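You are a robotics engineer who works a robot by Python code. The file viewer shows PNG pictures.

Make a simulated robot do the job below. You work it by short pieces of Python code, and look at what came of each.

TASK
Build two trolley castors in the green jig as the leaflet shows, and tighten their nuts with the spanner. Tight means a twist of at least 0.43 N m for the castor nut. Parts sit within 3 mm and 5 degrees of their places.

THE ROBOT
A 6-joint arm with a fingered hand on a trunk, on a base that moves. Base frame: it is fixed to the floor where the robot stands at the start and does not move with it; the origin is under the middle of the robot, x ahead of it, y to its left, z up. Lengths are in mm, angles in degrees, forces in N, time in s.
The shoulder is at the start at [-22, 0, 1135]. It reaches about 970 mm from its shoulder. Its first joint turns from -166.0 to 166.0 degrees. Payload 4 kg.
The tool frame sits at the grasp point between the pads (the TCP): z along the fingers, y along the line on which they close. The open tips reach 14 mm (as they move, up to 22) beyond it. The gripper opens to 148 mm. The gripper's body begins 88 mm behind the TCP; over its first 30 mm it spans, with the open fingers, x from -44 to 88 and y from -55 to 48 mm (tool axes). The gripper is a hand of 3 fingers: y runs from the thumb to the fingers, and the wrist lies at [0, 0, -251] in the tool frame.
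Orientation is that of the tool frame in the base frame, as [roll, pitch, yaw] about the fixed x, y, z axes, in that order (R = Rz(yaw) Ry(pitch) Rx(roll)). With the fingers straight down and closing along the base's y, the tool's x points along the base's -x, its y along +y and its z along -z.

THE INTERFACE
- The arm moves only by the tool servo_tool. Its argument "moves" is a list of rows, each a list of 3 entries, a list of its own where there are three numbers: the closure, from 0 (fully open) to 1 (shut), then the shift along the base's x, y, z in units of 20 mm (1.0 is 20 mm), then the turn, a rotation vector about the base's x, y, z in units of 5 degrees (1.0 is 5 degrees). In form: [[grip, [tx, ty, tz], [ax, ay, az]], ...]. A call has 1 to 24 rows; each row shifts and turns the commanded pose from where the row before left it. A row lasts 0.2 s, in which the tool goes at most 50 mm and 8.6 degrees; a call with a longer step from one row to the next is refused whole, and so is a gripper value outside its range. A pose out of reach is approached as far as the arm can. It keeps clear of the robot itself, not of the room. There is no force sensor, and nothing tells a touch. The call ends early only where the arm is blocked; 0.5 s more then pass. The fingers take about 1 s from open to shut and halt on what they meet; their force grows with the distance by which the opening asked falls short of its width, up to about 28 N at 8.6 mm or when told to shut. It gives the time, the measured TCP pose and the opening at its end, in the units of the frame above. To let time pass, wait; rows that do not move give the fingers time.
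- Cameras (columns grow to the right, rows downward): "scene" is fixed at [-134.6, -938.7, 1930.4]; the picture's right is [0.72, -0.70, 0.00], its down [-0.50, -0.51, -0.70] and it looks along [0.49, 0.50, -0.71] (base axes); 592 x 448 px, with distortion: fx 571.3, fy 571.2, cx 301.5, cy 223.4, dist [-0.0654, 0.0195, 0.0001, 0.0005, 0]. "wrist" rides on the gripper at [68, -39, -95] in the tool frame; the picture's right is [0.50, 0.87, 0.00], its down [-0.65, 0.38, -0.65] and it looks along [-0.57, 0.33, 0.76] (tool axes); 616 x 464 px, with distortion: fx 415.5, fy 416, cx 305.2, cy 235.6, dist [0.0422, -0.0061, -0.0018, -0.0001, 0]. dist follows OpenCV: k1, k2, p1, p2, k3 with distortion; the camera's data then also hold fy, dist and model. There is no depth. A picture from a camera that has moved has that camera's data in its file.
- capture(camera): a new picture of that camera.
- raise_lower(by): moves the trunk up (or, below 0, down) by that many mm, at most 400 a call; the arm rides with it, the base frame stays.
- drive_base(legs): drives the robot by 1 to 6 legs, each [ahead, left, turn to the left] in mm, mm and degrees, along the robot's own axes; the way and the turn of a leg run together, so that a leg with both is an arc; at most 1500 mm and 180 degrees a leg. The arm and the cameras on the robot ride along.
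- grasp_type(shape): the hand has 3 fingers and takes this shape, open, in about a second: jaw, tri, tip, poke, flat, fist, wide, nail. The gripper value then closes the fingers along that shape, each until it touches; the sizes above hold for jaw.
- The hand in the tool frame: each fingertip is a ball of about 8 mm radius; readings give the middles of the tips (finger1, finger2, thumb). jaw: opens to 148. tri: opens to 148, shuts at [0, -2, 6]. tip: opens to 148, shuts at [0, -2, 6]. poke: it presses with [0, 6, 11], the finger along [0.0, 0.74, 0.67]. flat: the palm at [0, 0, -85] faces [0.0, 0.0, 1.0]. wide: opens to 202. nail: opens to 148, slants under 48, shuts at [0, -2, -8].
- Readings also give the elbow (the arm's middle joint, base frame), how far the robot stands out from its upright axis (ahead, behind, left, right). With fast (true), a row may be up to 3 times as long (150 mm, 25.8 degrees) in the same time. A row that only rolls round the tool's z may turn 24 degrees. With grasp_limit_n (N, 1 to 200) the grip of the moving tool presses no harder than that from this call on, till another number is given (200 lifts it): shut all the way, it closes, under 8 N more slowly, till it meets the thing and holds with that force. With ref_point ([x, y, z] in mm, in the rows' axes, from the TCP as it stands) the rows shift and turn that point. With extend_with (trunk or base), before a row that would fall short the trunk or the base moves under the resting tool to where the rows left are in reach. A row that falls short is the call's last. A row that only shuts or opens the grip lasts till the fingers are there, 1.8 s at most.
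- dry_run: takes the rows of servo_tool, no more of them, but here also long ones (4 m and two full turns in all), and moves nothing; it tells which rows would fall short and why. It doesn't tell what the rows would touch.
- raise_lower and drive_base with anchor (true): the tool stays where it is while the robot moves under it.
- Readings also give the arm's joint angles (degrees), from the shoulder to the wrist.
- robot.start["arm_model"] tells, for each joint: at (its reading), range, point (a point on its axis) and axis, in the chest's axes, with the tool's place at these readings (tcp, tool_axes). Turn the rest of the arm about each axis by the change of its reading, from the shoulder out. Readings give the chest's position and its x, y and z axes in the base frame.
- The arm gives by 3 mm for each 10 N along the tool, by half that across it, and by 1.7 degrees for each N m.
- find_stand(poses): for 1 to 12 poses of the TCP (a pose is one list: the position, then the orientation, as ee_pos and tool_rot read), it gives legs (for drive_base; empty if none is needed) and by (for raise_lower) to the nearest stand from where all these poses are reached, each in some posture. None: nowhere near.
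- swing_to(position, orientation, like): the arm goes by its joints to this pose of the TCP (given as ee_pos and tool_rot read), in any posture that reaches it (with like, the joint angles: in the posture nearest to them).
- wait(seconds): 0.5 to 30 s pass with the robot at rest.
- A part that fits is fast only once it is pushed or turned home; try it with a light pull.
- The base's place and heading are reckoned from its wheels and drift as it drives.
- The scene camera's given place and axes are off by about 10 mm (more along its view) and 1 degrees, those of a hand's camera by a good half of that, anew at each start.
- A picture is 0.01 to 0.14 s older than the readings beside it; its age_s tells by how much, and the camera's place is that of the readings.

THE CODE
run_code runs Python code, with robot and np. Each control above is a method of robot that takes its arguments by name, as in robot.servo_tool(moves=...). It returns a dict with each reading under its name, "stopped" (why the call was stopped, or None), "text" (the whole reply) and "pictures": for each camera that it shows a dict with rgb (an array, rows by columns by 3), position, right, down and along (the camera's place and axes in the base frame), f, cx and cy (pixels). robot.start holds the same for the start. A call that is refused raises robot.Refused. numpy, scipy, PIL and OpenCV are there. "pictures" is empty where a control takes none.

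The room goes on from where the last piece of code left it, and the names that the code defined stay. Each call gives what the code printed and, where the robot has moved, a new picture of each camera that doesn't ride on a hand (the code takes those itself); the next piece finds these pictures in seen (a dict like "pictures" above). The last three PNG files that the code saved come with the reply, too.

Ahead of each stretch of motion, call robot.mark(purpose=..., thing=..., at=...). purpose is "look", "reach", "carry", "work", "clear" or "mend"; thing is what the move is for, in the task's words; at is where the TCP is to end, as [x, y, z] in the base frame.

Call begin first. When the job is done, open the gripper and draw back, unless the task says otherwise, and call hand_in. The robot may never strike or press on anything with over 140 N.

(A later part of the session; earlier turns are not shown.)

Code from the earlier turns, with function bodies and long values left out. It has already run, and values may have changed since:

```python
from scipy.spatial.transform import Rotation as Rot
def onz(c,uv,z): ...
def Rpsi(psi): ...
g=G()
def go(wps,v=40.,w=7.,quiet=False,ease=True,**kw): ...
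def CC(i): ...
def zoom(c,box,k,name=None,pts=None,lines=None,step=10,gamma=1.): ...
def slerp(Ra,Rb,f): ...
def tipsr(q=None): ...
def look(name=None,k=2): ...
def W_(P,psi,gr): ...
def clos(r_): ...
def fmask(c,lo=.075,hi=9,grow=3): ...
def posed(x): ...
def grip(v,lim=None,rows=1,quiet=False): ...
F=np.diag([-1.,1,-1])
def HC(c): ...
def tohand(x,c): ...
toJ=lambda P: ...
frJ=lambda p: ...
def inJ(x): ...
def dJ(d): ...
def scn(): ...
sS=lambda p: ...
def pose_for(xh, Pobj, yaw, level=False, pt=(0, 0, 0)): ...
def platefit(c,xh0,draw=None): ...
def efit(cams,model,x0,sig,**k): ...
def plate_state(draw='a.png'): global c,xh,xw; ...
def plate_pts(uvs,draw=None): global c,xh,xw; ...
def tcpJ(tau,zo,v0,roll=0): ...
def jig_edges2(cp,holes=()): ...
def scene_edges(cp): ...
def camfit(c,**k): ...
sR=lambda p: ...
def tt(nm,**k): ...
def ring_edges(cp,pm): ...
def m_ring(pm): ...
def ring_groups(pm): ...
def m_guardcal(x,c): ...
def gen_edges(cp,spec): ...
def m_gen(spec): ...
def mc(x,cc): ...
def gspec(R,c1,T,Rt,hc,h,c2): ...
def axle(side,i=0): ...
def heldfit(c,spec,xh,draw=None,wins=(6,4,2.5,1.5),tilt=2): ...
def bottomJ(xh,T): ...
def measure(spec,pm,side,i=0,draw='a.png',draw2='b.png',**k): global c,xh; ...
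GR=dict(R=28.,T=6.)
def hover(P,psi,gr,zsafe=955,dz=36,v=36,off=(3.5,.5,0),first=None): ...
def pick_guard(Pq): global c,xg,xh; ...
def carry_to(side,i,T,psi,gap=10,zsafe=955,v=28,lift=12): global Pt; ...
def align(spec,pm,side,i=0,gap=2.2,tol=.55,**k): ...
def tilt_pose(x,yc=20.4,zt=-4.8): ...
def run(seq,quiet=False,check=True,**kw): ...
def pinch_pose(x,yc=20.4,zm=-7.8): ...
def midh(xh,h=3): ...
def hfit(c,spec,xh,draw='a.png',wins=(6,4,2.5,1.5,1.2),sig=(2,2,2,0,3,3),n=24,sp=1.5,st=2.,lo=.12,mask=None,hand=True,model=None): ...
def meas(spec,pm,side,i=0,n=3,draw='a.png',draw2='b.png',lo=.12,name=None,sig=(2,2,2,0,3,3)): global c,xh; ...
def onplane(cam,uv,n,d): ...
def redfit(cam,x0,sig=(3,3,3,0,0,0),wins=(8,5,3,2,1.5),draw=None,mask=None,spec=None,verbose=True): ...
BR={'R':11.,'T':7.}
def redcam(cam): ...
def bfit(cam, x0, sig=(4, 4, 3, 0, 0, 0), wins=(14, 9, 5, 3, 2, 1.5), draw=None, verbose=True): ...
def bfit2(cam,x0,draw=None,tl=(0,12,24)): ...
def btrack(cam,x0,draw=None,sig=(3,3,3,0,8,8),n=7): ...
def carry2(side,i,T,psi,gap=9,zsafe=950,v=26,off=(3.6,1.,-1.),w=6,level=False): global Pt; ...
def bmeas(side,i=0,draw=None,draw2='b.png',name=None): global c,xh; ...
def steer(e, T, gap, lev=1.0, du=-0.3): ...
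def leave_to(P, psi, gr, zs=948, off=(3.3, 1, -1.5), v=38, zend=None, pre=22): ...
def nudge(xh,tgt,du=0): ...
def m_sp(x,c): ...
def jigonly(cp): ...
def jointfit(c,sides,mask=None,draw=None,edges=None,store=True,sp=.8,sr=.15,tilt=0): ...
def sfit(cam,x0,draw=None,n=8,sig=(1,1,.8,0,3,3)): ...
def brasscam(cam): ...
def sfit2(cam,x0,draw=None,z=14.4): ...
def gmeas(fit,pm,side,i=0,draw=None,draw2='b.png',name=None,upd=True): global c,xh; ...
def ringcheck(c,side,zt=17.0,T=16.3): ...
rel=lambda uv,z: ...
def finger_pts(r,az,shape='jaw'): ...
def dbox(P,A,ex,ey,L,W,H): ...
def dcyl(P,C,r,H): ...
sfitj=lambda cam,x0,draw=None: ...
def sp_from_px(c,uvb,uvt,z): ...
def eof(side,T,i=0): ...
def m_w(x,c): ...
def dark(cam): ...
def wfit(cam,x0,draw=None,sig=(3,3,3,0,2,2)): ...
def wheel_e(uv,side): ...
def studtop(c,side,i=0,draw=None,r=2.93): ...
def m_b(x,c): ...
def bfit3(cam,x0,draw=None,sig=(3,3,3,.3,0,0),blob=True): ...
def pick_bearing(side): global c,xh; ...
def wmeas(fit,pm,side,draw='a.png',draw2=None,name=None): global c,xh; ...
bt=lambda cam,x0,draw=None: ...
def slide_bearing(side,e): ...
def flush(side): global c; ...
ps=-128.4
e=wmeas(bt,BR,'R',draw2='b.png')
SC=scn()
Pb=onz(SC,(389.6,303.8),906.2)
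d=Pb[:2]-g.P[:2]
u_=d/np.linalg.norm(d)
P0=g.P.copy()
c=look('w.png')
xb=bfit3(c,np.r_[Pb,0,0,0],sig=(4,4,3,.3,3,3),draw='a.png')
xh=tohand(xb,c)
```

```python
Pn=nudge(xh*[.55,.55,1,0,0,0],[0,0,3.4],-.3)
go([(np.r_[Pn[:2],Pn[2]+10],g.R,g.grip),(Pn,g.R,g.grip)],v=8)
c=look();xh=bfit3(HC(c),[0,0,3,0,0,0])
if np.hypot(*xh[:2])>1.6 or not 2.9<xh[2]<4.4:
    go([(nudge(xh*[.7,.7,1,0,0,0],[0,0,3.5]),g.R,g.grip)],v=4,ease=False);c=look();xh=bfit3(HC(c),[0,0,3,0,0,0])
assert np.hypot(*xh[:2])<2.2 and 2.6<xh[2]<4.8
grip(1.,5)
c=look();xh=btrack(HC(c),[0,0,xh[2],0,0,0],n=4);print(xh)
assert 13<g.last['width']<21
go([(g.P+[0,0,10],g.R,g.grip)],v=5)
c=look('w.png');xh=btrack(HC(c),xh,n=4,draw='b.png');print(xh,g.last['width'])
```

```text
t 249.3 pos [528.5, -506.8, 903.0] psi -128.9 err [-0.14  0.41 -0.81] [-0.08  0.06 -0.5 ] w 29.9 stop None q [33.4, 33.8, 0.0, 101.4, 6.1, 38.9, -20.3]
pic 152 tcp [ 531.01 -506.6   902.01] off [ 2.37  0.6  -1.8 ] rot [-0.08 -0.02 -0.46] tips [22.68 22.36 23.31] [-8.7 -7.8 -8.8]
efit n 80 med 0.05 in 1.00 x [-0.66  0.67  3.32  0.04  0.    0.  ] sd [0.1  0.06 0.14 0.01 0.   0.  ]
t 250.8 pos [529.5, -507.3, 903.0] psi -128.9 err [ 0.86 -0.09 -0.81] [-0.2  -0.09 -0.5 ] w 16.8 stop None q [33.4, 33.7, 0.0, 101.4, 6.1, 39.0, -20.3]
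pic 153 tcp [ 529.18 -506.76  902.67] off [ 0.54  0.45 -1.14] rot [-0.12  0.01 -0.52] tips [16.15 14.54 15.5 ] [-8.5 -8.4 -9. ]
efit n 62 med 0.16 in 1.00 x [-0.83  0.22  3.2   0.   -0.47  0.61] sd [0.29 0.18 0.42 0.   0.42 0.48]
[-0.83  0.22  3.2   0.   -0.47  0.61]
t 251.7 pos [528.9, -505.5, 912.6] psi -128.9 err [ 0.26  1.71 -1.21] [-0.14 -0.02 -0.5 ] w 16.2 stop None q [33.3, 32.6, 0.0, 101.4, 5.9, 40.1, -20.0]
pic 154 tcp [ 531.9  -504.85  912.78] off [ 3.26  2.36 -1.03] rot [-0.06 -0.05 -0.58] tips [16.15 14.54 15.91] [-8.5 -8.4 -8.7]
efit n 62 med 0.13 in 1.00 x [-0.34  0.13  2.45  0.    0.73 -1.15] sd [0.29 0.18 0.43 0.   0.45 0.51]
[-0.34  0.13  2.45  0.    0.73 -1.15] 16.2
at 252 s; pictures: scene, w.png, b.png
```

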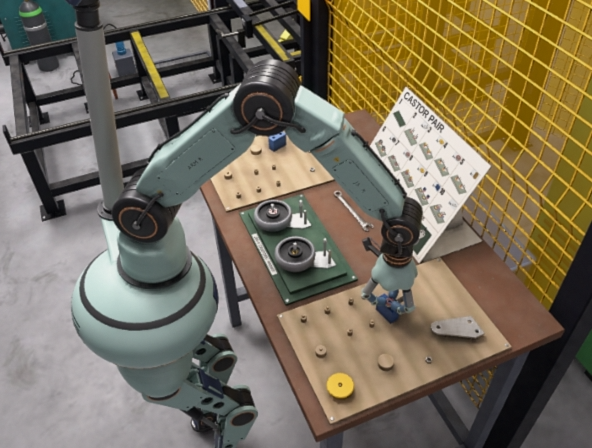

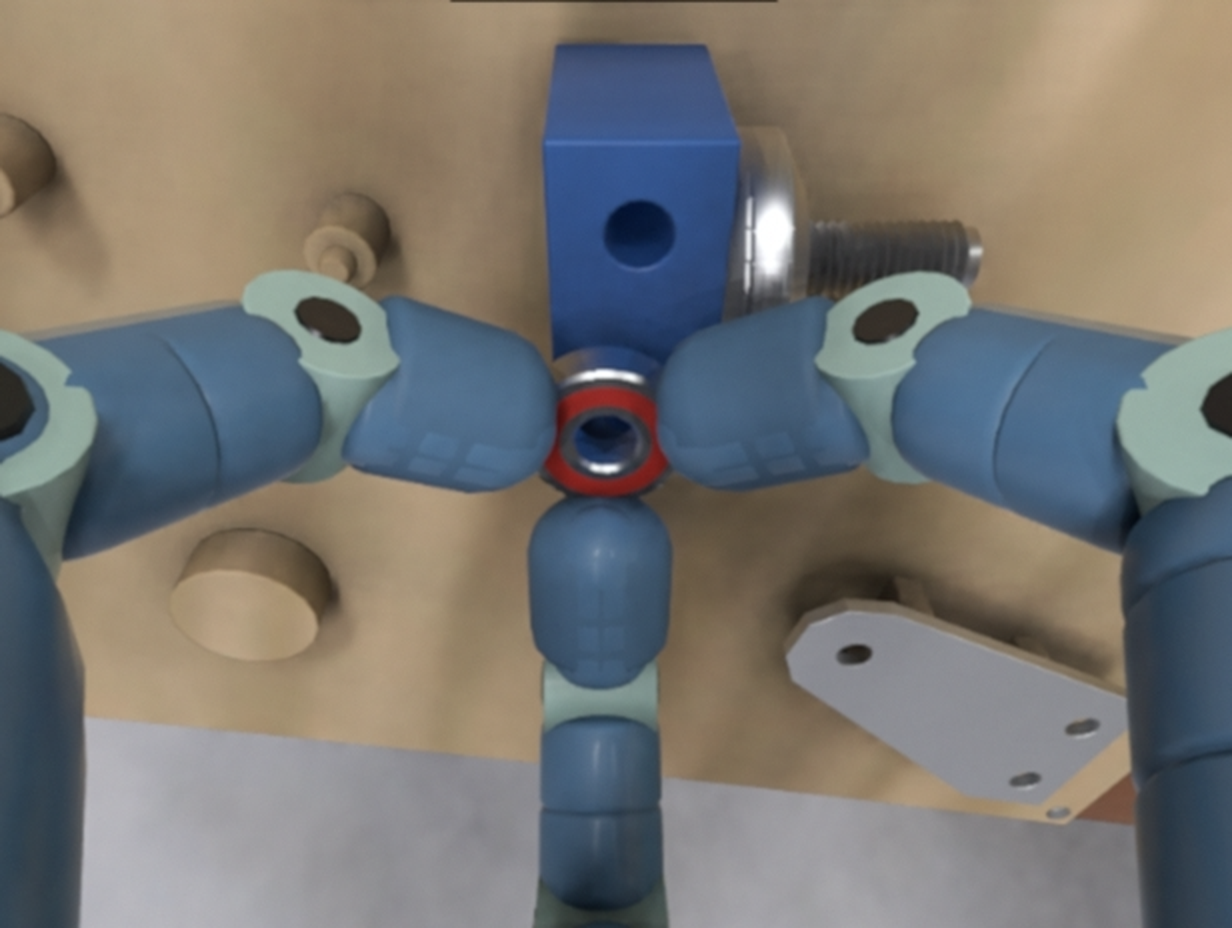

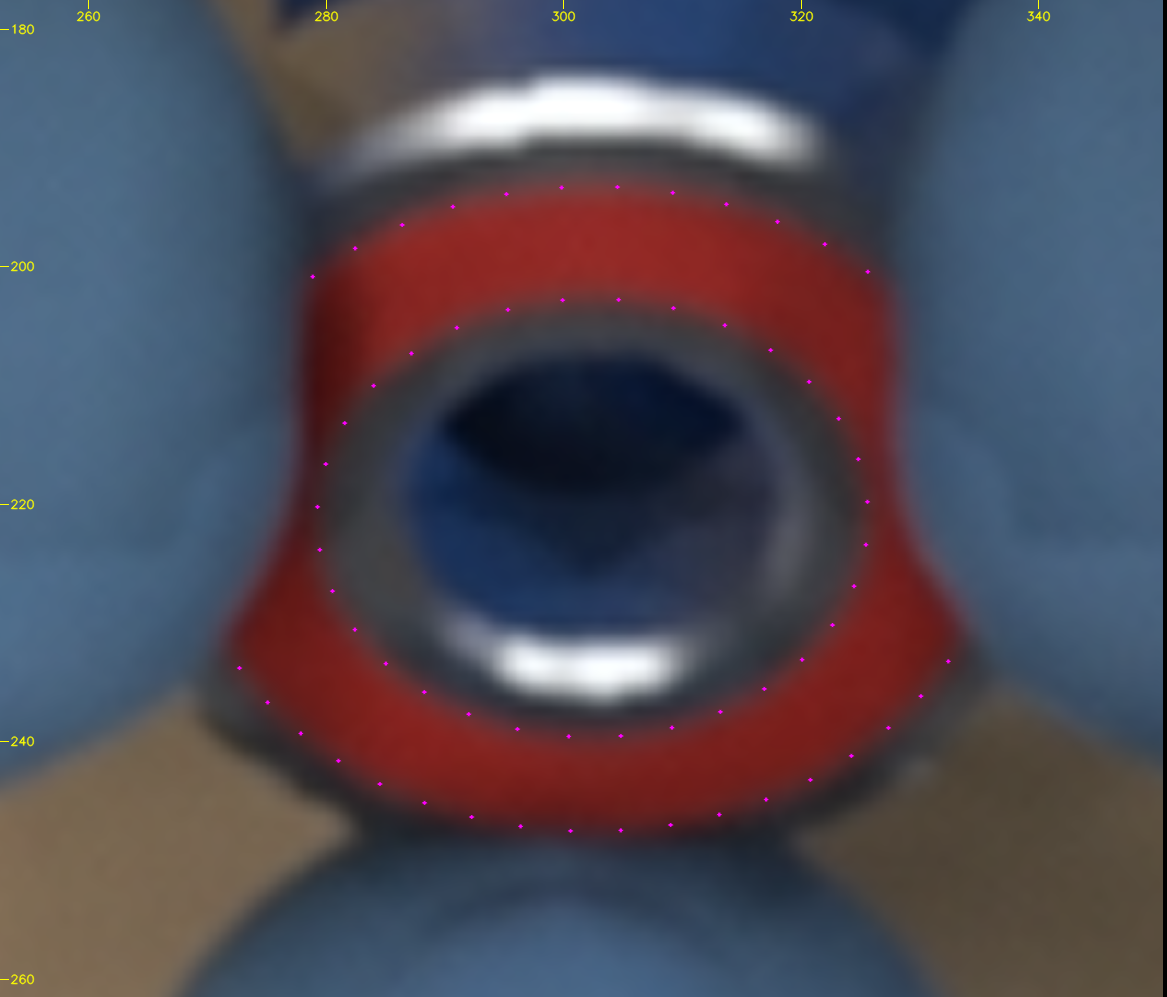

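```python
def bez(ctrl,Rt,gr,vmax=28,rot=(0.1,.85),wmax=7,gwin=(0,.6)):
    # smooth Bezier from the present pose; ctrl are commanded positions
    C=np.array([g.P]+[np.array(p,float) for p in ctrl]);n=len(C)-1;t=np.linspace(0,1,400)[:,None]
    from math import comb
    B=sum(comb(n,k)*t**k*(1-t)**(n-k)*C[k] for k in range(n+1));s=np.r_[0,np.cumsum(np.linalg.norm(np.diff(B,axis=0),axis=1))]
    ang=np.degrees(Rot.from_matrix(Rt@g.R.T).magnitude());N=int(np.ceil(max(s[-1]/vmax*1.3,ang/wmax*1.5/(rot[1]-rot[0]),3)))
    tt=(np.arange(N)+.5)/N;w=np.minimum(1,np.minimum(tt,1-tt)/.25);w=np.sin(w*np.pi/2);f=np.cumsum(w)/w.sum();out=[]
    for k,x in enumerate(f):
        P=np.array([np.interp(x*s[-1],s,B[:,j]) for j in range(3)]);a=np.clip(((k+1)/N-rot[0])/(rot[1]-rot[0]),0,1);b=np.clip((x-gwin[0])/(gwin[1]-gwin[0]+1e-9),0,1)
        out.append((P,slerp(g.R,Rt,a*a*(3-2*a)),g.grip+(gr-g.grip)*b))
    return out
robot.mark(purpose='carry',thing='second bearing (right castor)',at=[float(v) for v in frJ(axle('R')+[0,0,11])])
Ph,Rh=posed(xh);Pt=frJ(axle('R')+[0,0,8])-g.R@F@(Ph-7*Rh[:,2])-np.array([2.6,2.2,-1.2]);P0=g.P.copy();d=Pt-P0
run(bez([P0+d*[.12,.12,0]+[0,0,32],P0+d*[.5,.5,1]+[0,0,10],Pt-d*[.08,.08,0]+[0,0,8],Pt],g.R,1.,vmax=24))
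assert g.last['width']>13
e=wmeas(bt,BR,'R')
assert np.hypot(*e[:2])<6 and .5<xh[2]<4
go([(g.P+dJ([-e[0]*.7-.3,-e[1]*.7,3.-e[2]]),g.R,g.grip)],v=3.5,ease=False)
e=wmeas(bt,BR,'R',draw2='b.png')
```

```text
t 255.1 pos [492.1, -241.9, 945.4] psi -128.9 err [-0.31 -0.1   1.24] [-0.2  -0.09 -0.5 ] w 16.8 stop None q [9.0, 6.3, 0.0, 141.4, 2.2, 25.2, 6.7]
pic 155 tcp [ 495.46 -241.56  944.11] off [ 3.05  0.24 -0.06] rot [-0.24 -0.11 -0.54] tips [15.03 15.58 16.  ] [-9.  -7.8 -9.1]
efit n 58 med 0.19 in 0.97 x [ 0.64  0.3   2.62  0.   -0.25  4.33] sd [0.39 0.24 0.56 0.   0.46 0.51]
efit n 59 med 0.19 in 0.90 x [ 497.58 -239.21  908.58    0.      0.22    0.04] sd [0.03 0.04 0.11 0.   0.33 0.2 ]
wheel [ 1.39  1.57 39.91] bottom - stud top [-0.89 -3.15  9.07] tilt [ 3.28 -2.64] xh [ 0.64  0.3   2.62  0.   -0.25  4.33]
t 255.9 pos [494.8, -238.5, 937.6] psi -128.9 err [ 1.29  1.36 -0.49] [-0.14 -0.02 -0.5 ] w 17.0 stop None q [8.3, 7.4, 0.0, 141.6, 2.2, 24.0, 7.4]
pic 156 tcp [ 495.47 -238.09  936.33] off [ 1.96  1.77 -1.76] rot [-0.02  0.01 -0.53] tips [15.03 15.58 16.  ] [-9.  -7.8 -9.1]
efit n 58 med 0.16 in 0.98 x [0.61 0.23 2.76 0.   0.18 3.5 ] sd [0.37 0.23 0.53 0.   0.46 0.51]
efit n 61 med 0.10 in 0.89 x [ 496.11 -238.97  907.12    0.      0.11    0.05] sd [0.02 0.03 0.09 0.   0.12 0.19]
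wheel [-0.07  1.26 38.45] bottom - stud top [-0.74  0.34  2.89] tilt [ 2.59 -2.33] xh [0.61 0.23 2.76 0.   0.18 3.5 ]
at 256 s; pictures: scene, b.png, a.png
```

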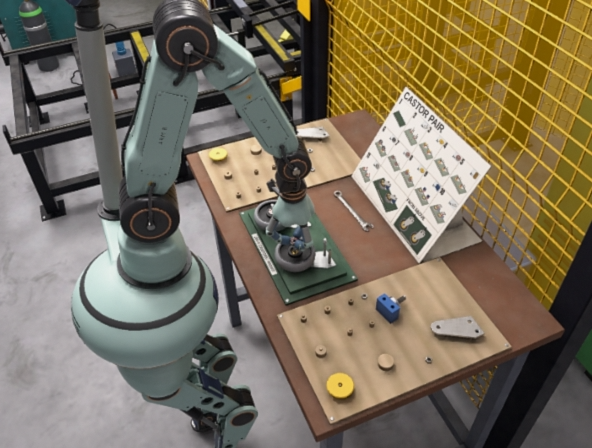

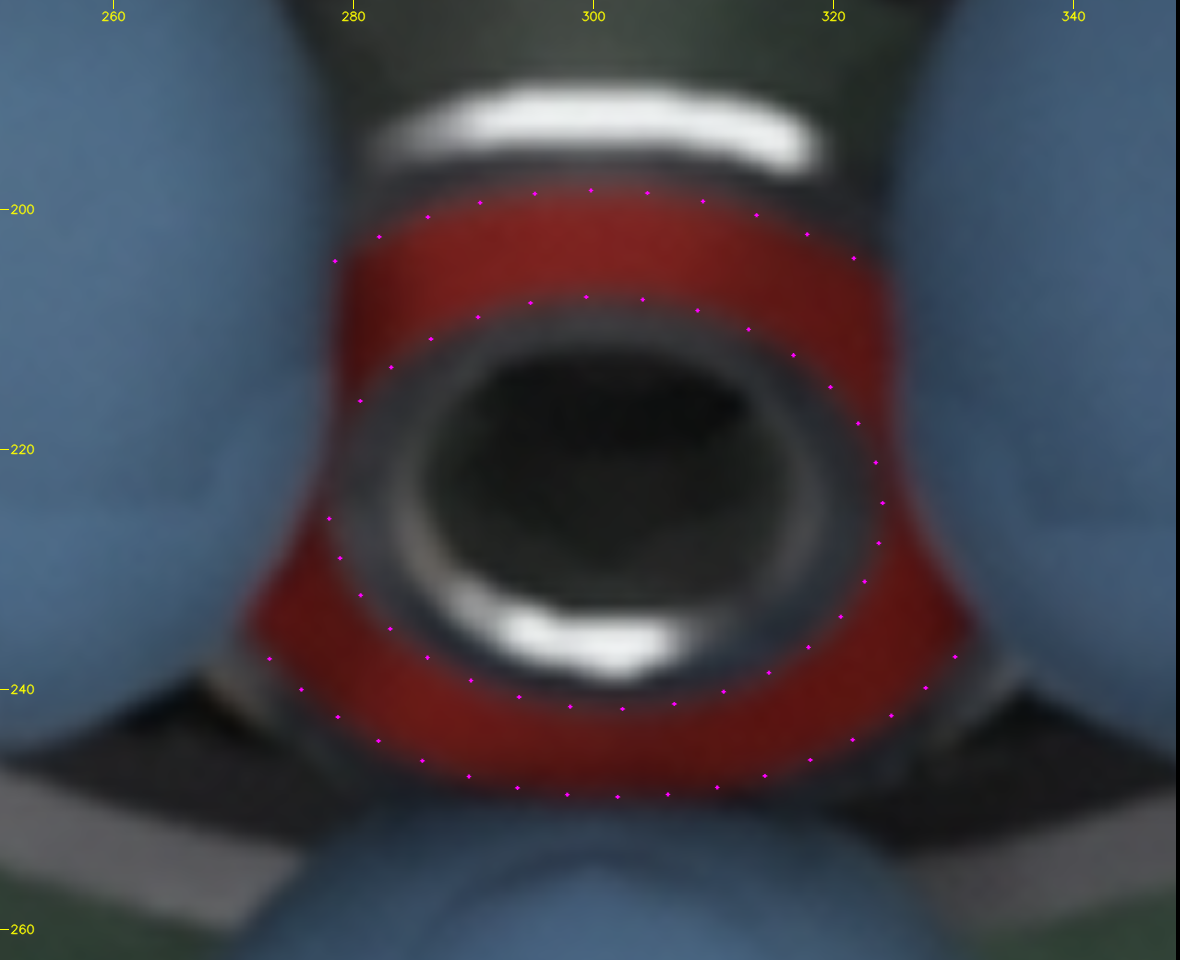

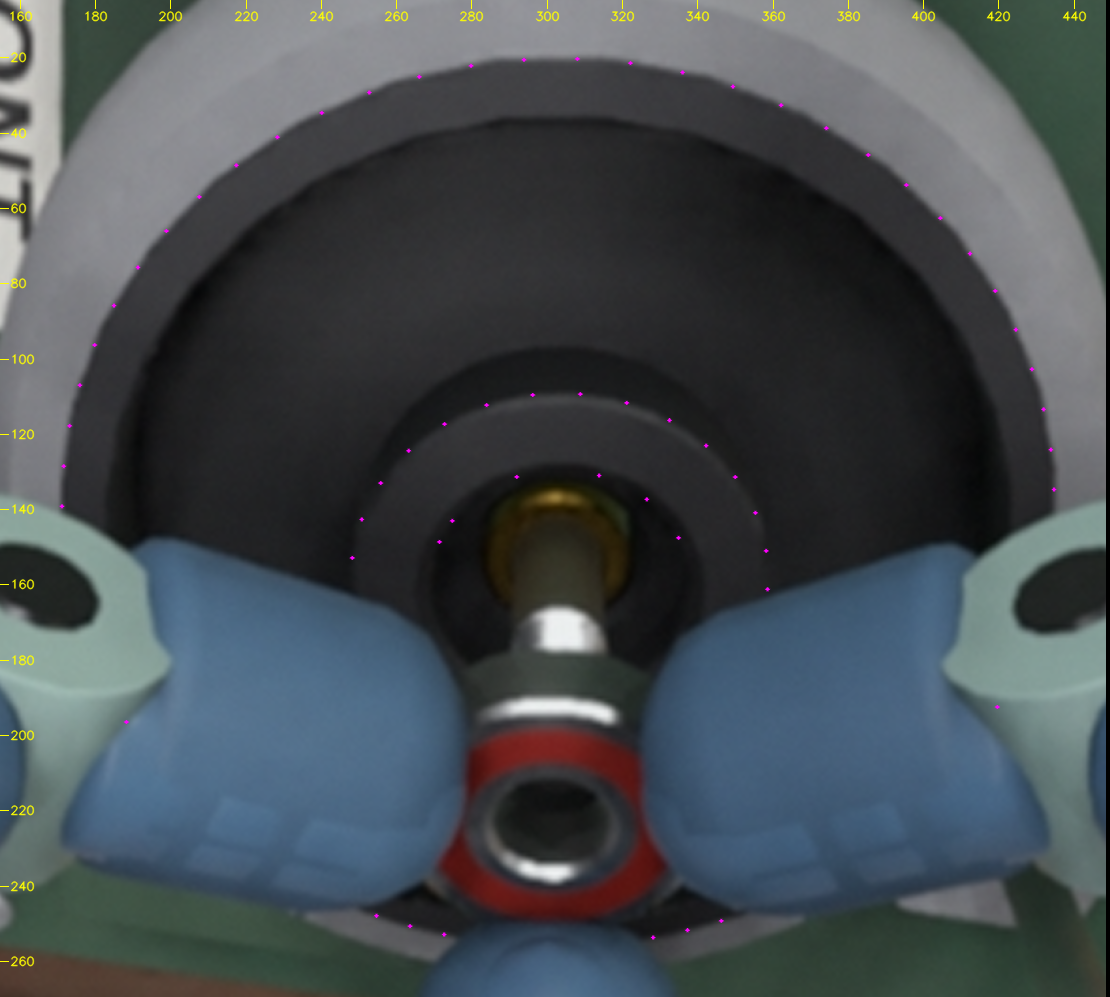

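```python
robot.mark(purpose='carry',thing='second bearing (right castor)',at=[float(v) for v in frJ([0,0,42])])
e=slide_bearing('R',e)
assert e[2]<-23
robot.mark(purpose='clear',thing='second bearing (right castor)',at=[float(v) for v in frJ([0,0,46])])
run([(g.P+[0,0,z],g.R,.8) for z in (0,1,3,4)],grasp_limit_n=8)
flush('R')
```

```text
t 257.2 pos [495.2, -240.3, 925.1] psi -128.9 err [ 1.35 -0.09 -0.6 ] [-0.14 -0.02 -0.5 ] w 16.9 stop None q [8.4, 9.8, 0.0, 141.8, 2.5, 21.4, 7.0]
pic 157 tcp [ 496.72 -239.76  924.06] off [ 2.87  0.44 -1.64] rot [-0.06 -0.11 -0.5 ] tips [15.03 15.04 16.2 ] [-9.  -7.4 -8. ]
efit n 60 med 0.18 in 0.88 x [0.93 0.33 2.38 0.   0.5  2.16] sd [0.38 0.23 0.55 0.   0.48 0.55]
efit n 64 med 0.12 in 0.91 x [ 496.54 -239.8   907.58    0.      0.01   -0.03] sd [0.02 0.04 0.09 0.   0.11 0.11]
wheel [ 0.63  0.65 38.9 ] bottom - stud top [  0.34  -0.66 -10.23] tilt [ 1.31 -1.86] xh [0.93 0.33 2.38 0.   0.5  2.16]
t 258.5 pos [493.0, -238.7, 910.1] psi -128.9 err [-0.62  1.07 -1.03] [-0.14 -0.02 -0.5 ] w 16.5 stop None q [8.4, 12.1, 0.0, 142.2, 2.9, 18.6, 6.5]
pic 158 tcp [ 495.46 -239.7   910.73] off [ 1.84  0.06 -0.4 ] rot [-0.02  0.03 -0.44] tips [16.38 15.04 15.91] [-8.3 -7.4 -9. ]
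efit n 47 med 0.15 in 0.94 x [ 0.8   1.25  1.72  0.    1.4  -0.86] sd [0.37 0.22 0.51 0.   0.57 0.72]
efit n 60 med 0.08 in 0.93 x [ 496.47 -239.89  908.86    0.     -0.03    0.13] sd [0.03 0.04 0.08 0.   0.11 0.07]
wheel [ 0.6   0.53 40.19] bottom - stud top [  0.07  -1.49 -25.5 ] tilt [-1.56 -0.52] xh [ 0.8   1.25  1.72  0.    1.4  -0.86]
t 260.3 pos [494.7, -239.5, 913.7] psi -128.9 err [ 1.08  0.27 -1.43] [-0.2  -0.09 -0.5 ] w 29.0 stop None q [8.5, 11.4, 0.0, 142.3, 2.8, 19.2, 6.5]
pic 159 tcp [ 494.86 -239.07  913.94] off [ 1.23  0.7  -1.19] rot [-0.13 -0.19 -0.56] tips [23.94 21.87 22.4 ] [-7.7 -8.  -8.4]
efit n 70 med 0.10 in 0.89 x [ 496.17 -239.68  908.57    0.      0.05   -0.07] sd [0.03 0.04 0.08 0.   0.1  0.07]
efit n 64 med 0.13 in 1.00 x [ 495.89 -240.97  909.02    0.      0.1    -0.18] sd [0.03 0.21 0.28 0.   0.49 0.39]
bearing top - wheel top [-0.27 -1.29  0.45] [ 0.1  -0.18]
at 260 s; pictures: scene, w.png, b.png
```

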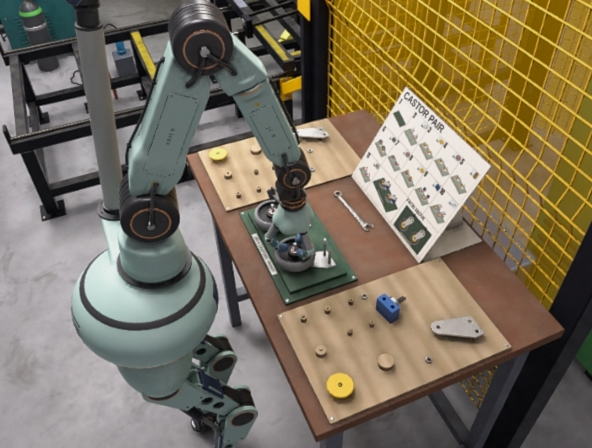

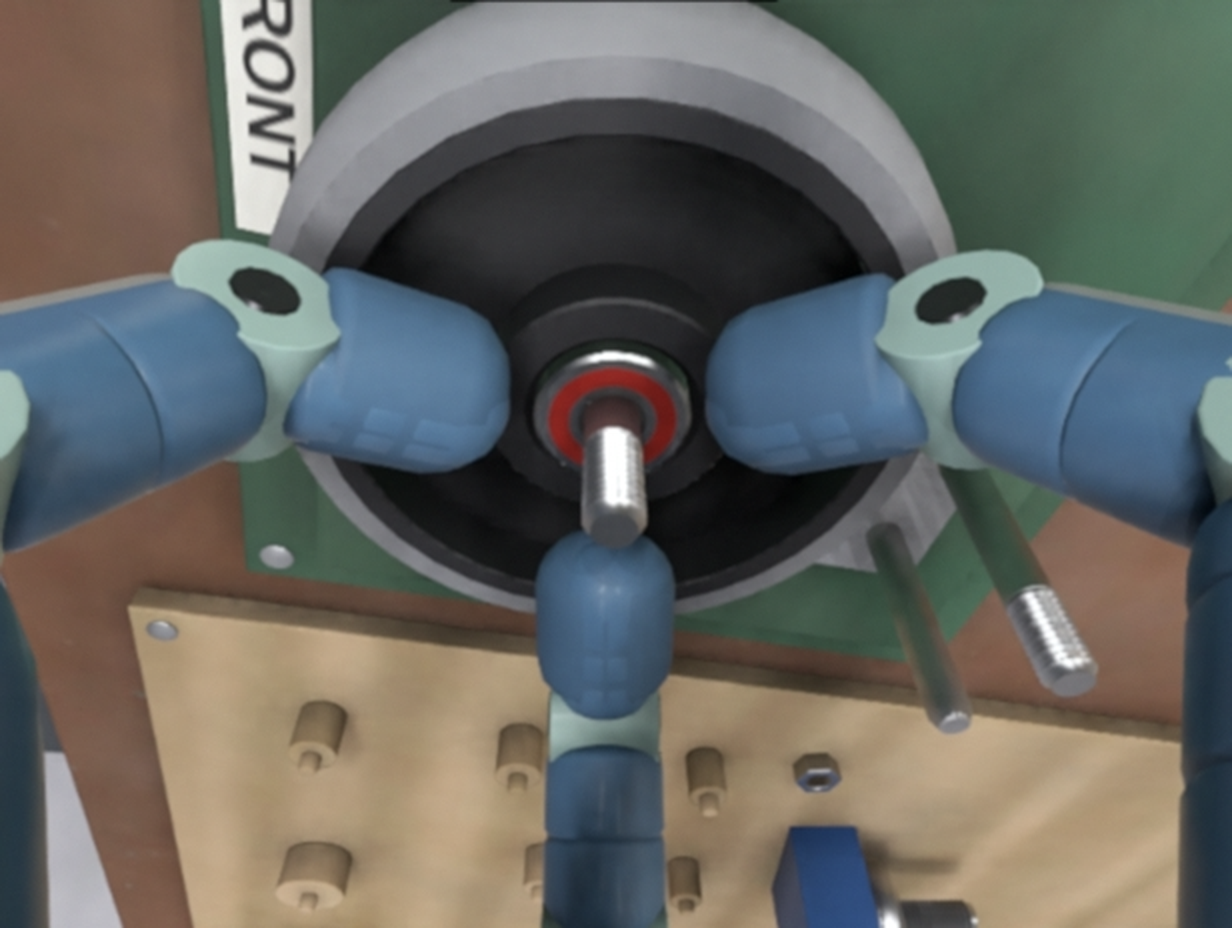

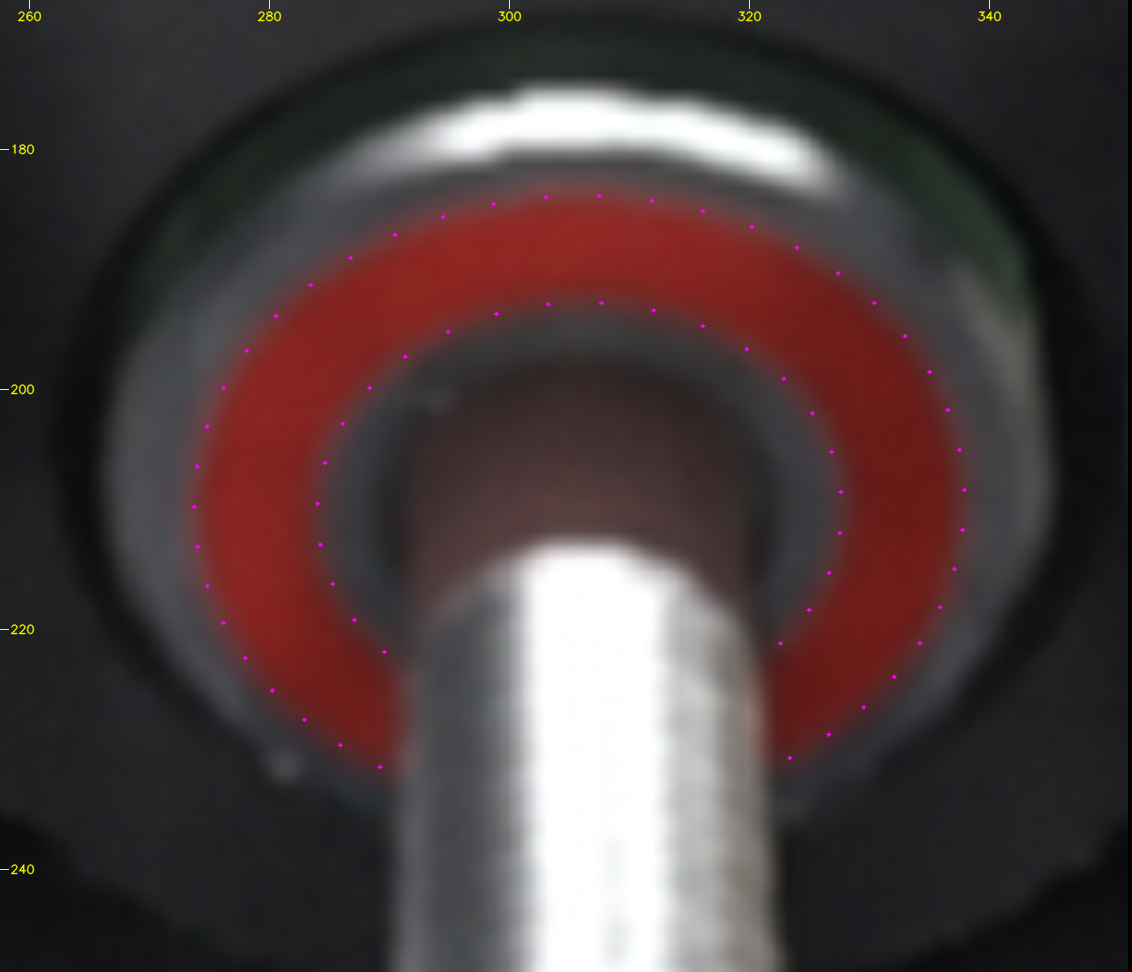

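```python
def hop(P,psi,gr,zs=950,off=(3.,1,-1.2),vmax=40,up=None,gwin=(.1,.6),rot=(.15,.85),down=None):
    # smooth hop: straight up first, then across, then straight down
    P=np.array(P,float)-off;g.off=np.array(off,float);Rt=Rpsi(psi) if np.isscalar(psi) else psi;P0=g.P.copy();d=P-P0;d[2]=0;L=np.linalg.norm(d);u_=d/L;seq=[];gr0=g.grip
    z1=max(zs-8,P0[2]) if up is None else P0[2]+up;z2=max(zs-14,P[2]) if down is None else P[2]+down
    pts=[P0,np.r_[P0[:2],z1]];A=np.r_[P0[:2],z1];B=np.r_[P[:2],z2];k=min(45,L/3);zt=max(zs+6,z1,z2)
    C=np.array([A,np.r_[A[:2],zt]+u_*0,np.r_[A[:2],zt]+u_*k,np.r_[B[:2],zt]-u_*k,np.r_[B[:2],zt],B]);t=np.linspace(0,1,200)[:,None]
    from math import comb
    Bz=sum(comb(5,j)*t**j*(1-t)**(5-j)*C[j] for j in range(6));path=np.vstack([np.linspace(P0,A,20),Bz,np.linspace(B,P,20)])
    s=np.r_[0,np.cumsum(np.linalg.norm(np.diff(path,axis=0),axis=1)+1e-9)];s1=s[20];s2=s[-20]
    # slower where the path is steep or bends
    T=np.gradient(path,s,axis=0);vv=vmax*(1-.55*np.clip(abs(T[:,2]),0,1));vv=np.minimum(vv,np.sqrt(2*9*(np.minimum(s,s[-1]-s)+1)))
    tt=np.r_[0,np.cumsum(np.diff(s)/vv[1:])];ang=np.degrees(Rot.from_matrix(Rt@g.R.T).magnitude());t1,t2=tt[20],tt[-20]
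    N=int(np.ceil(tt[-1]*max(1,ang*1.5/7.8/(t2-t1))));out=[]
    for x in (np.arange(N)+1)/N*tt[-1]:
        p=np.array([np.interp(x,tt,path[:,j]) for j in range(3)]);a=np.clip((x-t1)/(t2-t1),0,1);b=np.clip((a-gwin[0])/(gwin[1]-gwin[0]),0,1)
        out.append((p,slerp(g.R,Rt,a*a*(3-2*a)),gr0+(gr-gr0)*b))
    return out
Pq=np.array([319.9,-552,876.4])
robot.mark(purpose='reach',thing='second yellow guard (right castor)',at=[float(v) for v in Pq+[0,0,5]])
run(hop(Pq+[0,0,52],ps,.4,zs=948))
q=robot.grasp_type(shape='jaw');g.last=q;g.grip=0.
GF2=[(28,-1.5,100,260,28),(28,-4.6,-70,70,24),(26.5,0,0,360,48),(4.3,-.9,0,360,16),(5.2,0,0,360,16)]
def gfit(cam,x0,draw=None,n=5,sig=(2,2,2,0,2,2),sp=.8):
    best=None;rs=np.random.RandomState(1);mk=fmask(cam,lo=.12)
    x0=efit([cam],m_gen(GF2[:2]),x0,np.array(sig)*[2,2,1,0,.3,.3],wins=(14,9,6,4,2.5),masks=[mk],verbose=False)
    for i in range(n):
        x=np.array(x0,float)+(i>0)*rs.randn(6)*[sp,sp,sp,0,.5,.5]*(np.array(sig)>0)
        x=efit([cam],m_gen(GF2),x,sig,wins=(3,2,1.5),masks=[mk],verbose=False)
        if best is None or g.score>best[0]: best=(g.score,x)
    return efit([cam],m_gen(GF2),best[1],sig,wins=(2,1.5),masks=[mk],draw=draw)
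c=look();xg=gfit(c,np.r_[Pq,0,0,0],sig=(2,2,1,0,0,0));xh=tohand(xg,c);xh[3]=0;print(xg,xh)
Pn=nudge(xh*[.8,.8,1,0,0,0],[0,0,-22],-.6)
run([(g.P+(Pn-g.P)*f,g.R,clos(41)) for f in (.1,.3,.55,.8,1.,1.)])
c=look();xh=gfit(HC(c),[0,0,-22,0,0,0],'a.png');print(g.last['width'])
```

```text
t 263.5 pos [318.5, -551.7, 930.5] psi -128.9 err [1.6 1.3 0.9] [-0.06 -0.08 -0.5 ] w 87.5 stop None q [58.4, 28.5, 0.0, 110.2, 9.9, 37.9, -48.4]
pic 160 tcp [ 320.34 -552.36  929.5 ] off [ 3.44  0.64 -0.1 ] rot [-0.01 -0.09 -0.6 ] tips [82.49 80.71 81.2 ] [5.2 6.4 5.5]
efit n 119 med 0.25 in 0.79 x [ 320.   -553.59  876.28    0.      0.      0.  ] sd [0.03 0.05 0.11 0.   0.   0.  ]
[ 320.   -553.59  876.28    0.      0.      0.  ] [  1.21   0.44 -53.21   0.    -0.07  -0.04]
t 266.2 pos [314.2, -552.0, 898.8] psi -128.9 err [-1.82  1.76  0.41] [-0.14 -0.02 -0.5 ] w 72.0 stop None q [58.5, 32.2, 0.0, 110.8, 10.9, 33.7, -49.7]
pic 161 tcp [ 316.02 -551.73  896.73] off [ 0.    2.03 -1.66] rot [-0.1  -0.01 -0.45] tips [40.39 41.17 47.2 ] [6.1 7.1 5.9]
efit n 125 med 0.27 in 0.86 x [ -1.71   3.28 -20.46   0.    -0.24  -0.13] sd [0.05 0.04 0.11 0.   0.17 0.15]
72.0
at 266 s; pictures: scene, a.png
```

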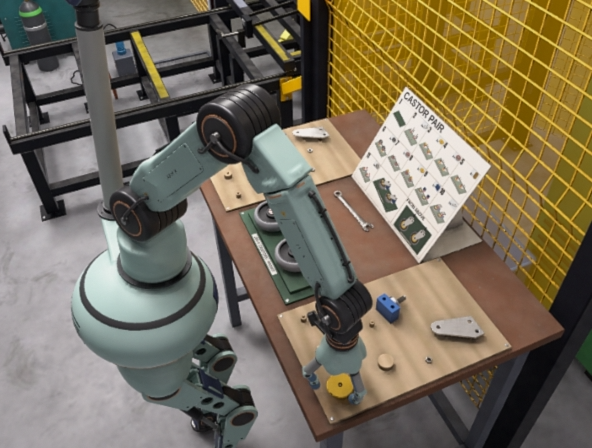

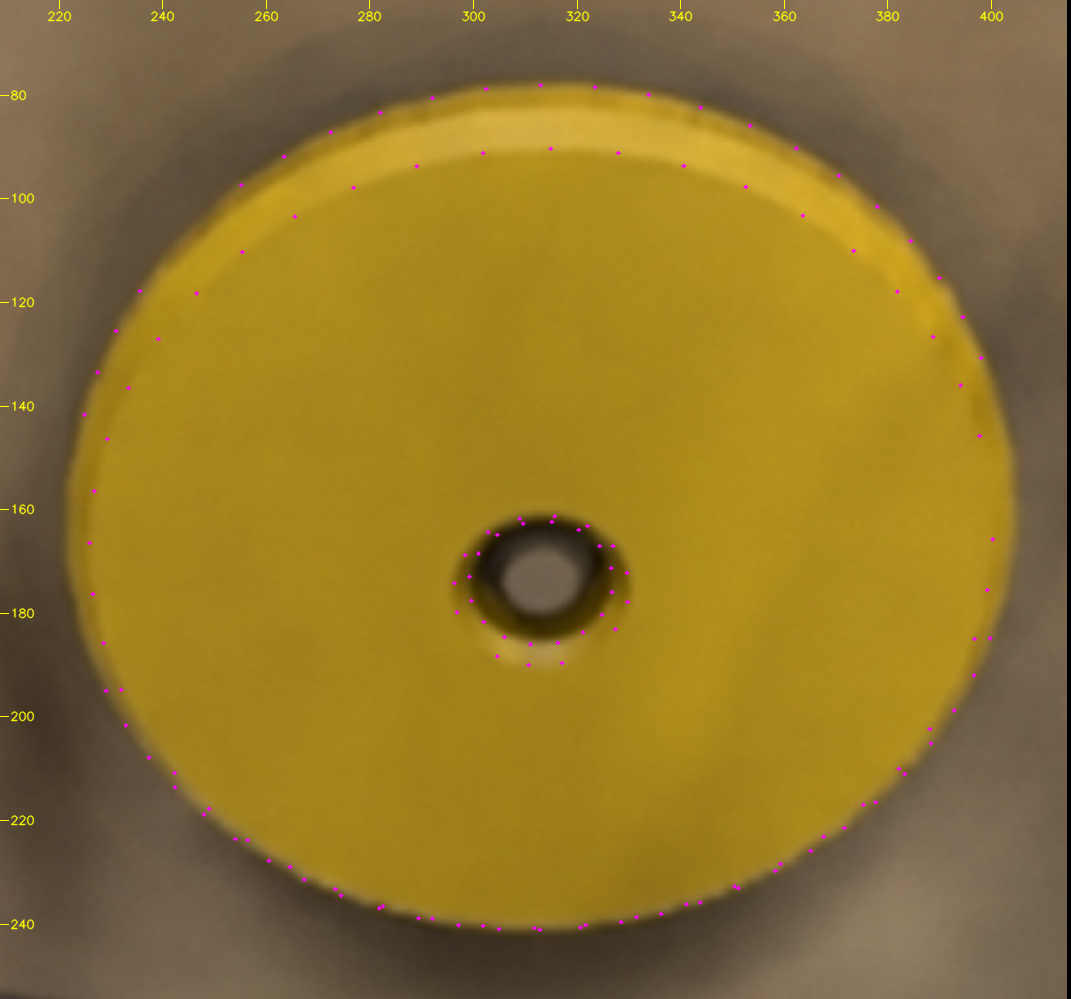

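```python
def pick_g(side):
    global c,xh
    Pn=nudge(xh*[.5,.5,1,0,0,0],[0,0,-5.2],-.2)
    go([(np.r_[Pn[:2],Pn[2]+8],g.R,g.grip),(Pn,g.R,g.grip)],v=6)
    c=look();xh=gfit(HC(c),[0,0,-5,0,0,0])
    if np.hypot(*xh[:2])>1.8 or not -5.8<xh[2]<-4.2:
        go([(nudge(xh*[.6,.6,1,0,0,0],[0,0,-5.]),g.R,g.grip)],v=4,ease=False);c=look();xh=gfit(HC(c),[0,0,-5,0,0,0])
    assert np.hypot(*xh[:2])<2.4 and -6<xh[2]<-3.9
    grip(clos(28),5)
    c=look('w.png');xh=gfit(HC(c),[0,0,xh[2],0,0,0],'a.png',sig=(2,2,2,0,3,3));r_=tipsr()[0]
    assert 31<r_.mean()<36 and -6.5<xh[2]<-3 and np.hypot(*xh[4:])<4
    robot.mark(purpose='carry',thing='second yellow guard (%s castor)'%dict(L='left',R='right')[side],at=[float(v) for v in frJ(axle(side)+[0,0,18])])
    go([(g.P+[0,0,16],g.R,g.grip)],v=6)
    c=look();xh=gfit(HC(c),xh,sig=(2,2,2,0,3,3),n=3);assert 31<tipsr()[0].mean()<36 and -6.5<xh[2]<-3 and np.hypot(*xh[4:])<4
pick_g('R')
```

```text
t 267.5 pos [317.6, -552.5, 881.7] psi -129.0 err [-0.05  1.54 -1.43] [-0.14 -0.02 -0.6 ] w 66.1 stop None q [58.1, 34.1, 0.0, 110.8, 11.4, 31.8, -49.9]
pic 162 tcp [ 319.54 -551.47  880.97] off [ 1.89  2.56 -2.16] rot [-0.07 -0.13 -0.51] tips [40.19 39.59 40.7 ] [5.1 6.  6.1]
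efit n 126 med 0.22 in 0.91 x [-0.9   1.28 -4.66  0.   -0.15 -0.04] sd [0.05 0.03 0.09 0.   0.12 0.12]
t 268.6 pos [317.6, -552.7, 882.2] psi -128.9 err [-0.05  1.34 -0.93] [-0.14 -0.02 -0.5 ] w 49.1 stop None q [58.1, 34.0, 0.0, 110.8, 11.4, 31.8, -49.9]
pic 163 tcp [ 319.46 -551.71  881.39] off [ 1.81  2.33 -1.74] rot [-0.09 -0.13 -0.49] tips [33.76 33.63 31.6 ] [5.  6.1 6.9]
efit n 115 med 0.21 in 0.91 x [ 0.17  1.47 -4.49  0.   -0.74 -0.05] sd [0.05 0.04 0.1  0.   0.12 0.13]
t 269.6 pos [317.0, -553.2, 898.2] psi -128.9 err [-0.65  0.84 -0.93] [-0.2  -0.09 -0.5 ] w 49.1 stop None q [58.2, 32.3, 0.0, 110.5, 10.8, 33.8, -49.3]
pic 164 tcp [ 320.27 -552.9   896.26] off [ 2.62  1.14 -2.87] rot [-0.14 -0.13 -0.49] tips [33.76 32.32 31.6 ] [5.  5.4 6.9]
efit n 114 med 0.21 in 0.87 x [ 0.12  1.33 -4.52  0.   -0.68 -0.29] sd [0.05 0.04 0.1  0.   0.13 0.13]
at 270 s; pictures: scene, w.png, a.png
```

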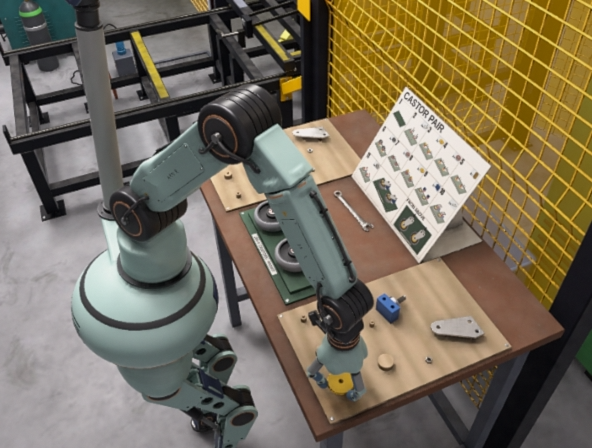

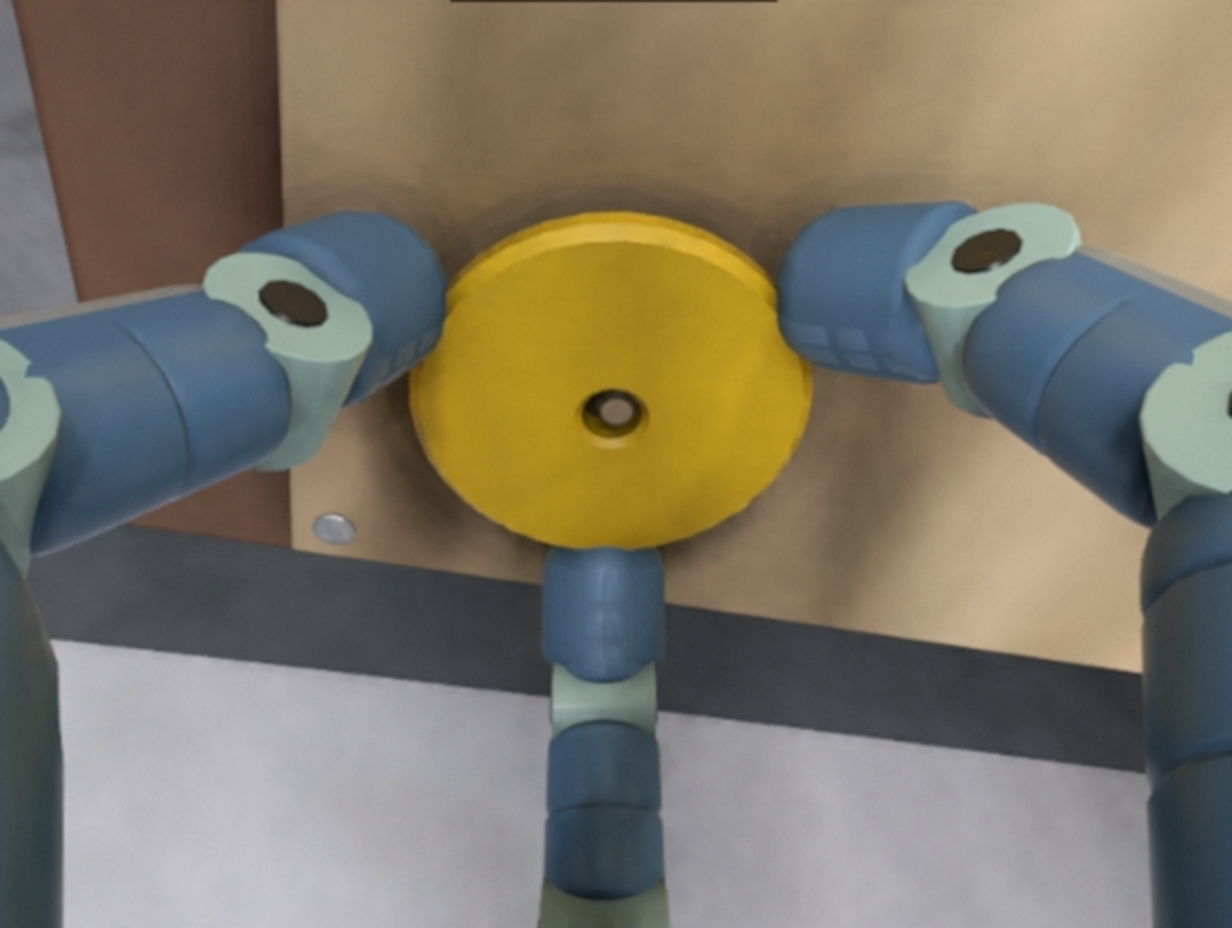

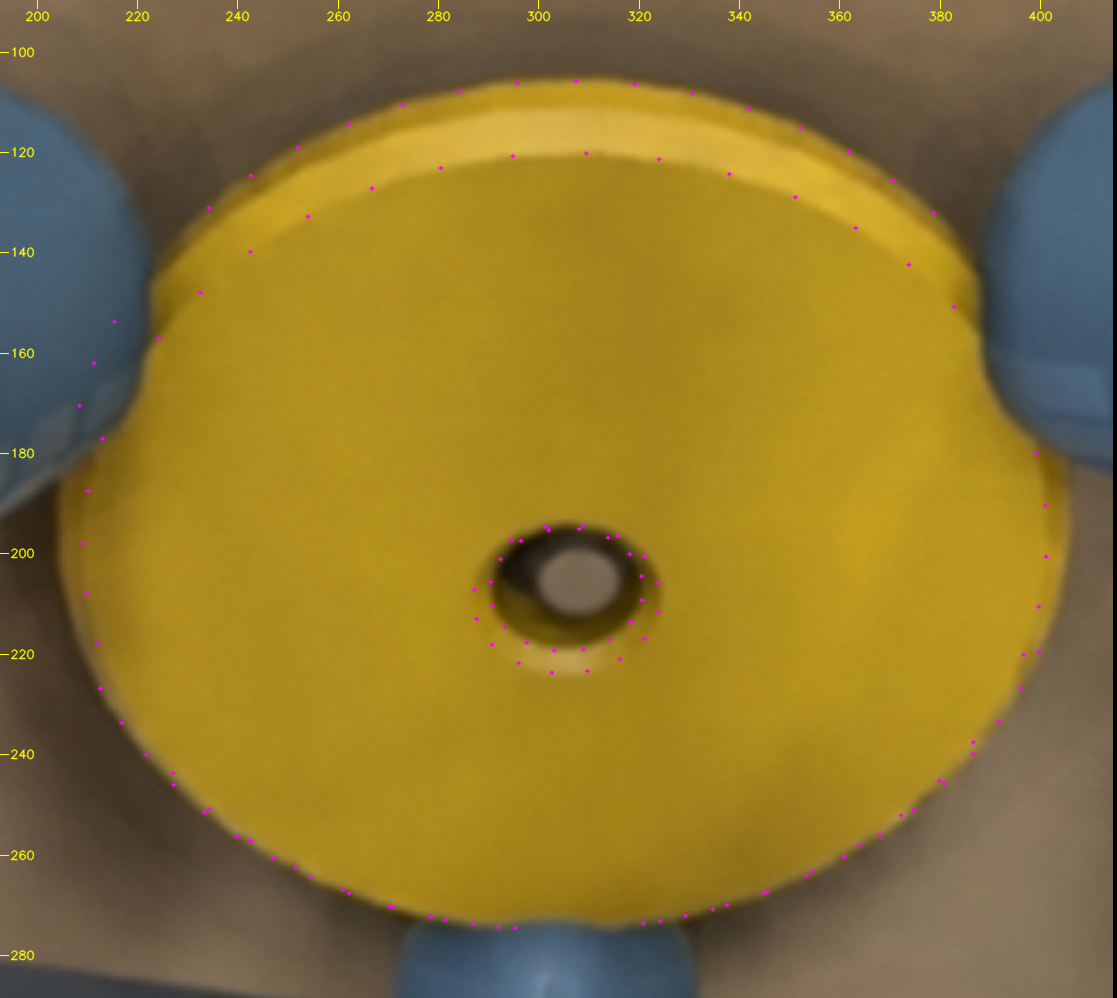

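```python
gf=lambda cam,x0,draw=None:gfit(cam,x0,draw,n=3,sig=(2,2,2,0,3,3),sp=.5)
def carry3(side,i,T,psi,gap=8,off=(2.8,1,-1.),vmax=32,zs=None):
    Ph,Rh=posed(xh);Rt=Rpsi(psi);Pt=frJ(axle(side,i)+[0,0,gap])-Rt@F@(Ph-T*Rh[:,2])
    return run(hop(Pt,Rt,g.grip,zs=zs or Pt[2]+4,off=off,vmax=vmax,up=6,down=1))
carry3('R',0,6,ps)
assert 31<tipsr()[0].mean()<36
e=wmeas(gf,GR,'R')
assert np.hypot(*e[:2])<6
go([(g.P+dJ([-e[0]*.7-.3,-e[1]*.7,2.8-e[2]]),g.R,g.grip)],v=3.5,ease=False)
e=wmeas(gf,GR,'R',draw2='b.png')
```

```text
t 273.4 pos [489.7, -237.7, 947.4] psi -128.9 err [-1.91  1.98 -2.53] [-0.14 -0.02 -0.5 ] w 49.5 stop None q [8.9, 5.3, 0.0, 141.8, 2.2, 25.8, 6.9]
pic 165 tcp [ 491.33 -238.18  946.69] off [-0.28  1.5  -3.24] rot [-0.08 -0.03 -0.54] tips [33.76 32.32 31.6 ] [5.  5.4 6.9]
efit n 106 med 0.21 in 0.92 x [ 0.19  1.32 -4.18  0.   -0.41  0.19] sd [0.06 0.04 0.11 0.   0.13 0.14]
efit n 38 med 0.13 in 0.97 x [ 495.93 -238.95  907.31    0.     -0.06    0.18] sd [0.03 0.05 0.18 0.   0.29 0.33]
wheel [-0.25  1.22 38.64] bottom - stud top [-3.38 -1.52  7.1 ] tilt [0.33 0.17] xh [ 0.19  1.32 -4.18  0.   -0.41  0.19]
t 274.2 pos [493.3, -239.5, 944.3] psi -128.9 err [-0.62 -0.05 -1.33] [-0.2  -0.09 -0.5 ] w 49.5 stop None q [8.6, 6.3, 0.0, 141.5, 2.2, 25.1, 7.2]
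pic 166 tcp [ 494.97 -238.53  943.15] off [ 1.05  0.92 -2.49] rot [-0.04 -0.06 -0.55] tips [33.76 32.32 31.6 ] [5.  5.4 6.9]
efit n 107 med 0.21 in 0.89 x [ 0.18  1.32 -4.16  0.   -0.4   0.23] sd [0.06 0.04 0.11 0.   0.13 0.15]
efit n 35 med 0.06 in 0.97 x [ 496.14 -238.44  907.61    0.     -0.01   -0.02] sd [0.03 0.04 0.13 0.   0.26 0.21]
wheel [-0.24  1.76 38.94] bottom - stud top [ 0.12 -1.04  3.28] tilt [0.39 0.1 ] xh [ 0.18  1.32 -4.16  0.   -0.4   0.23]
at 274 s; pictures: scene, b.png, a.png
```

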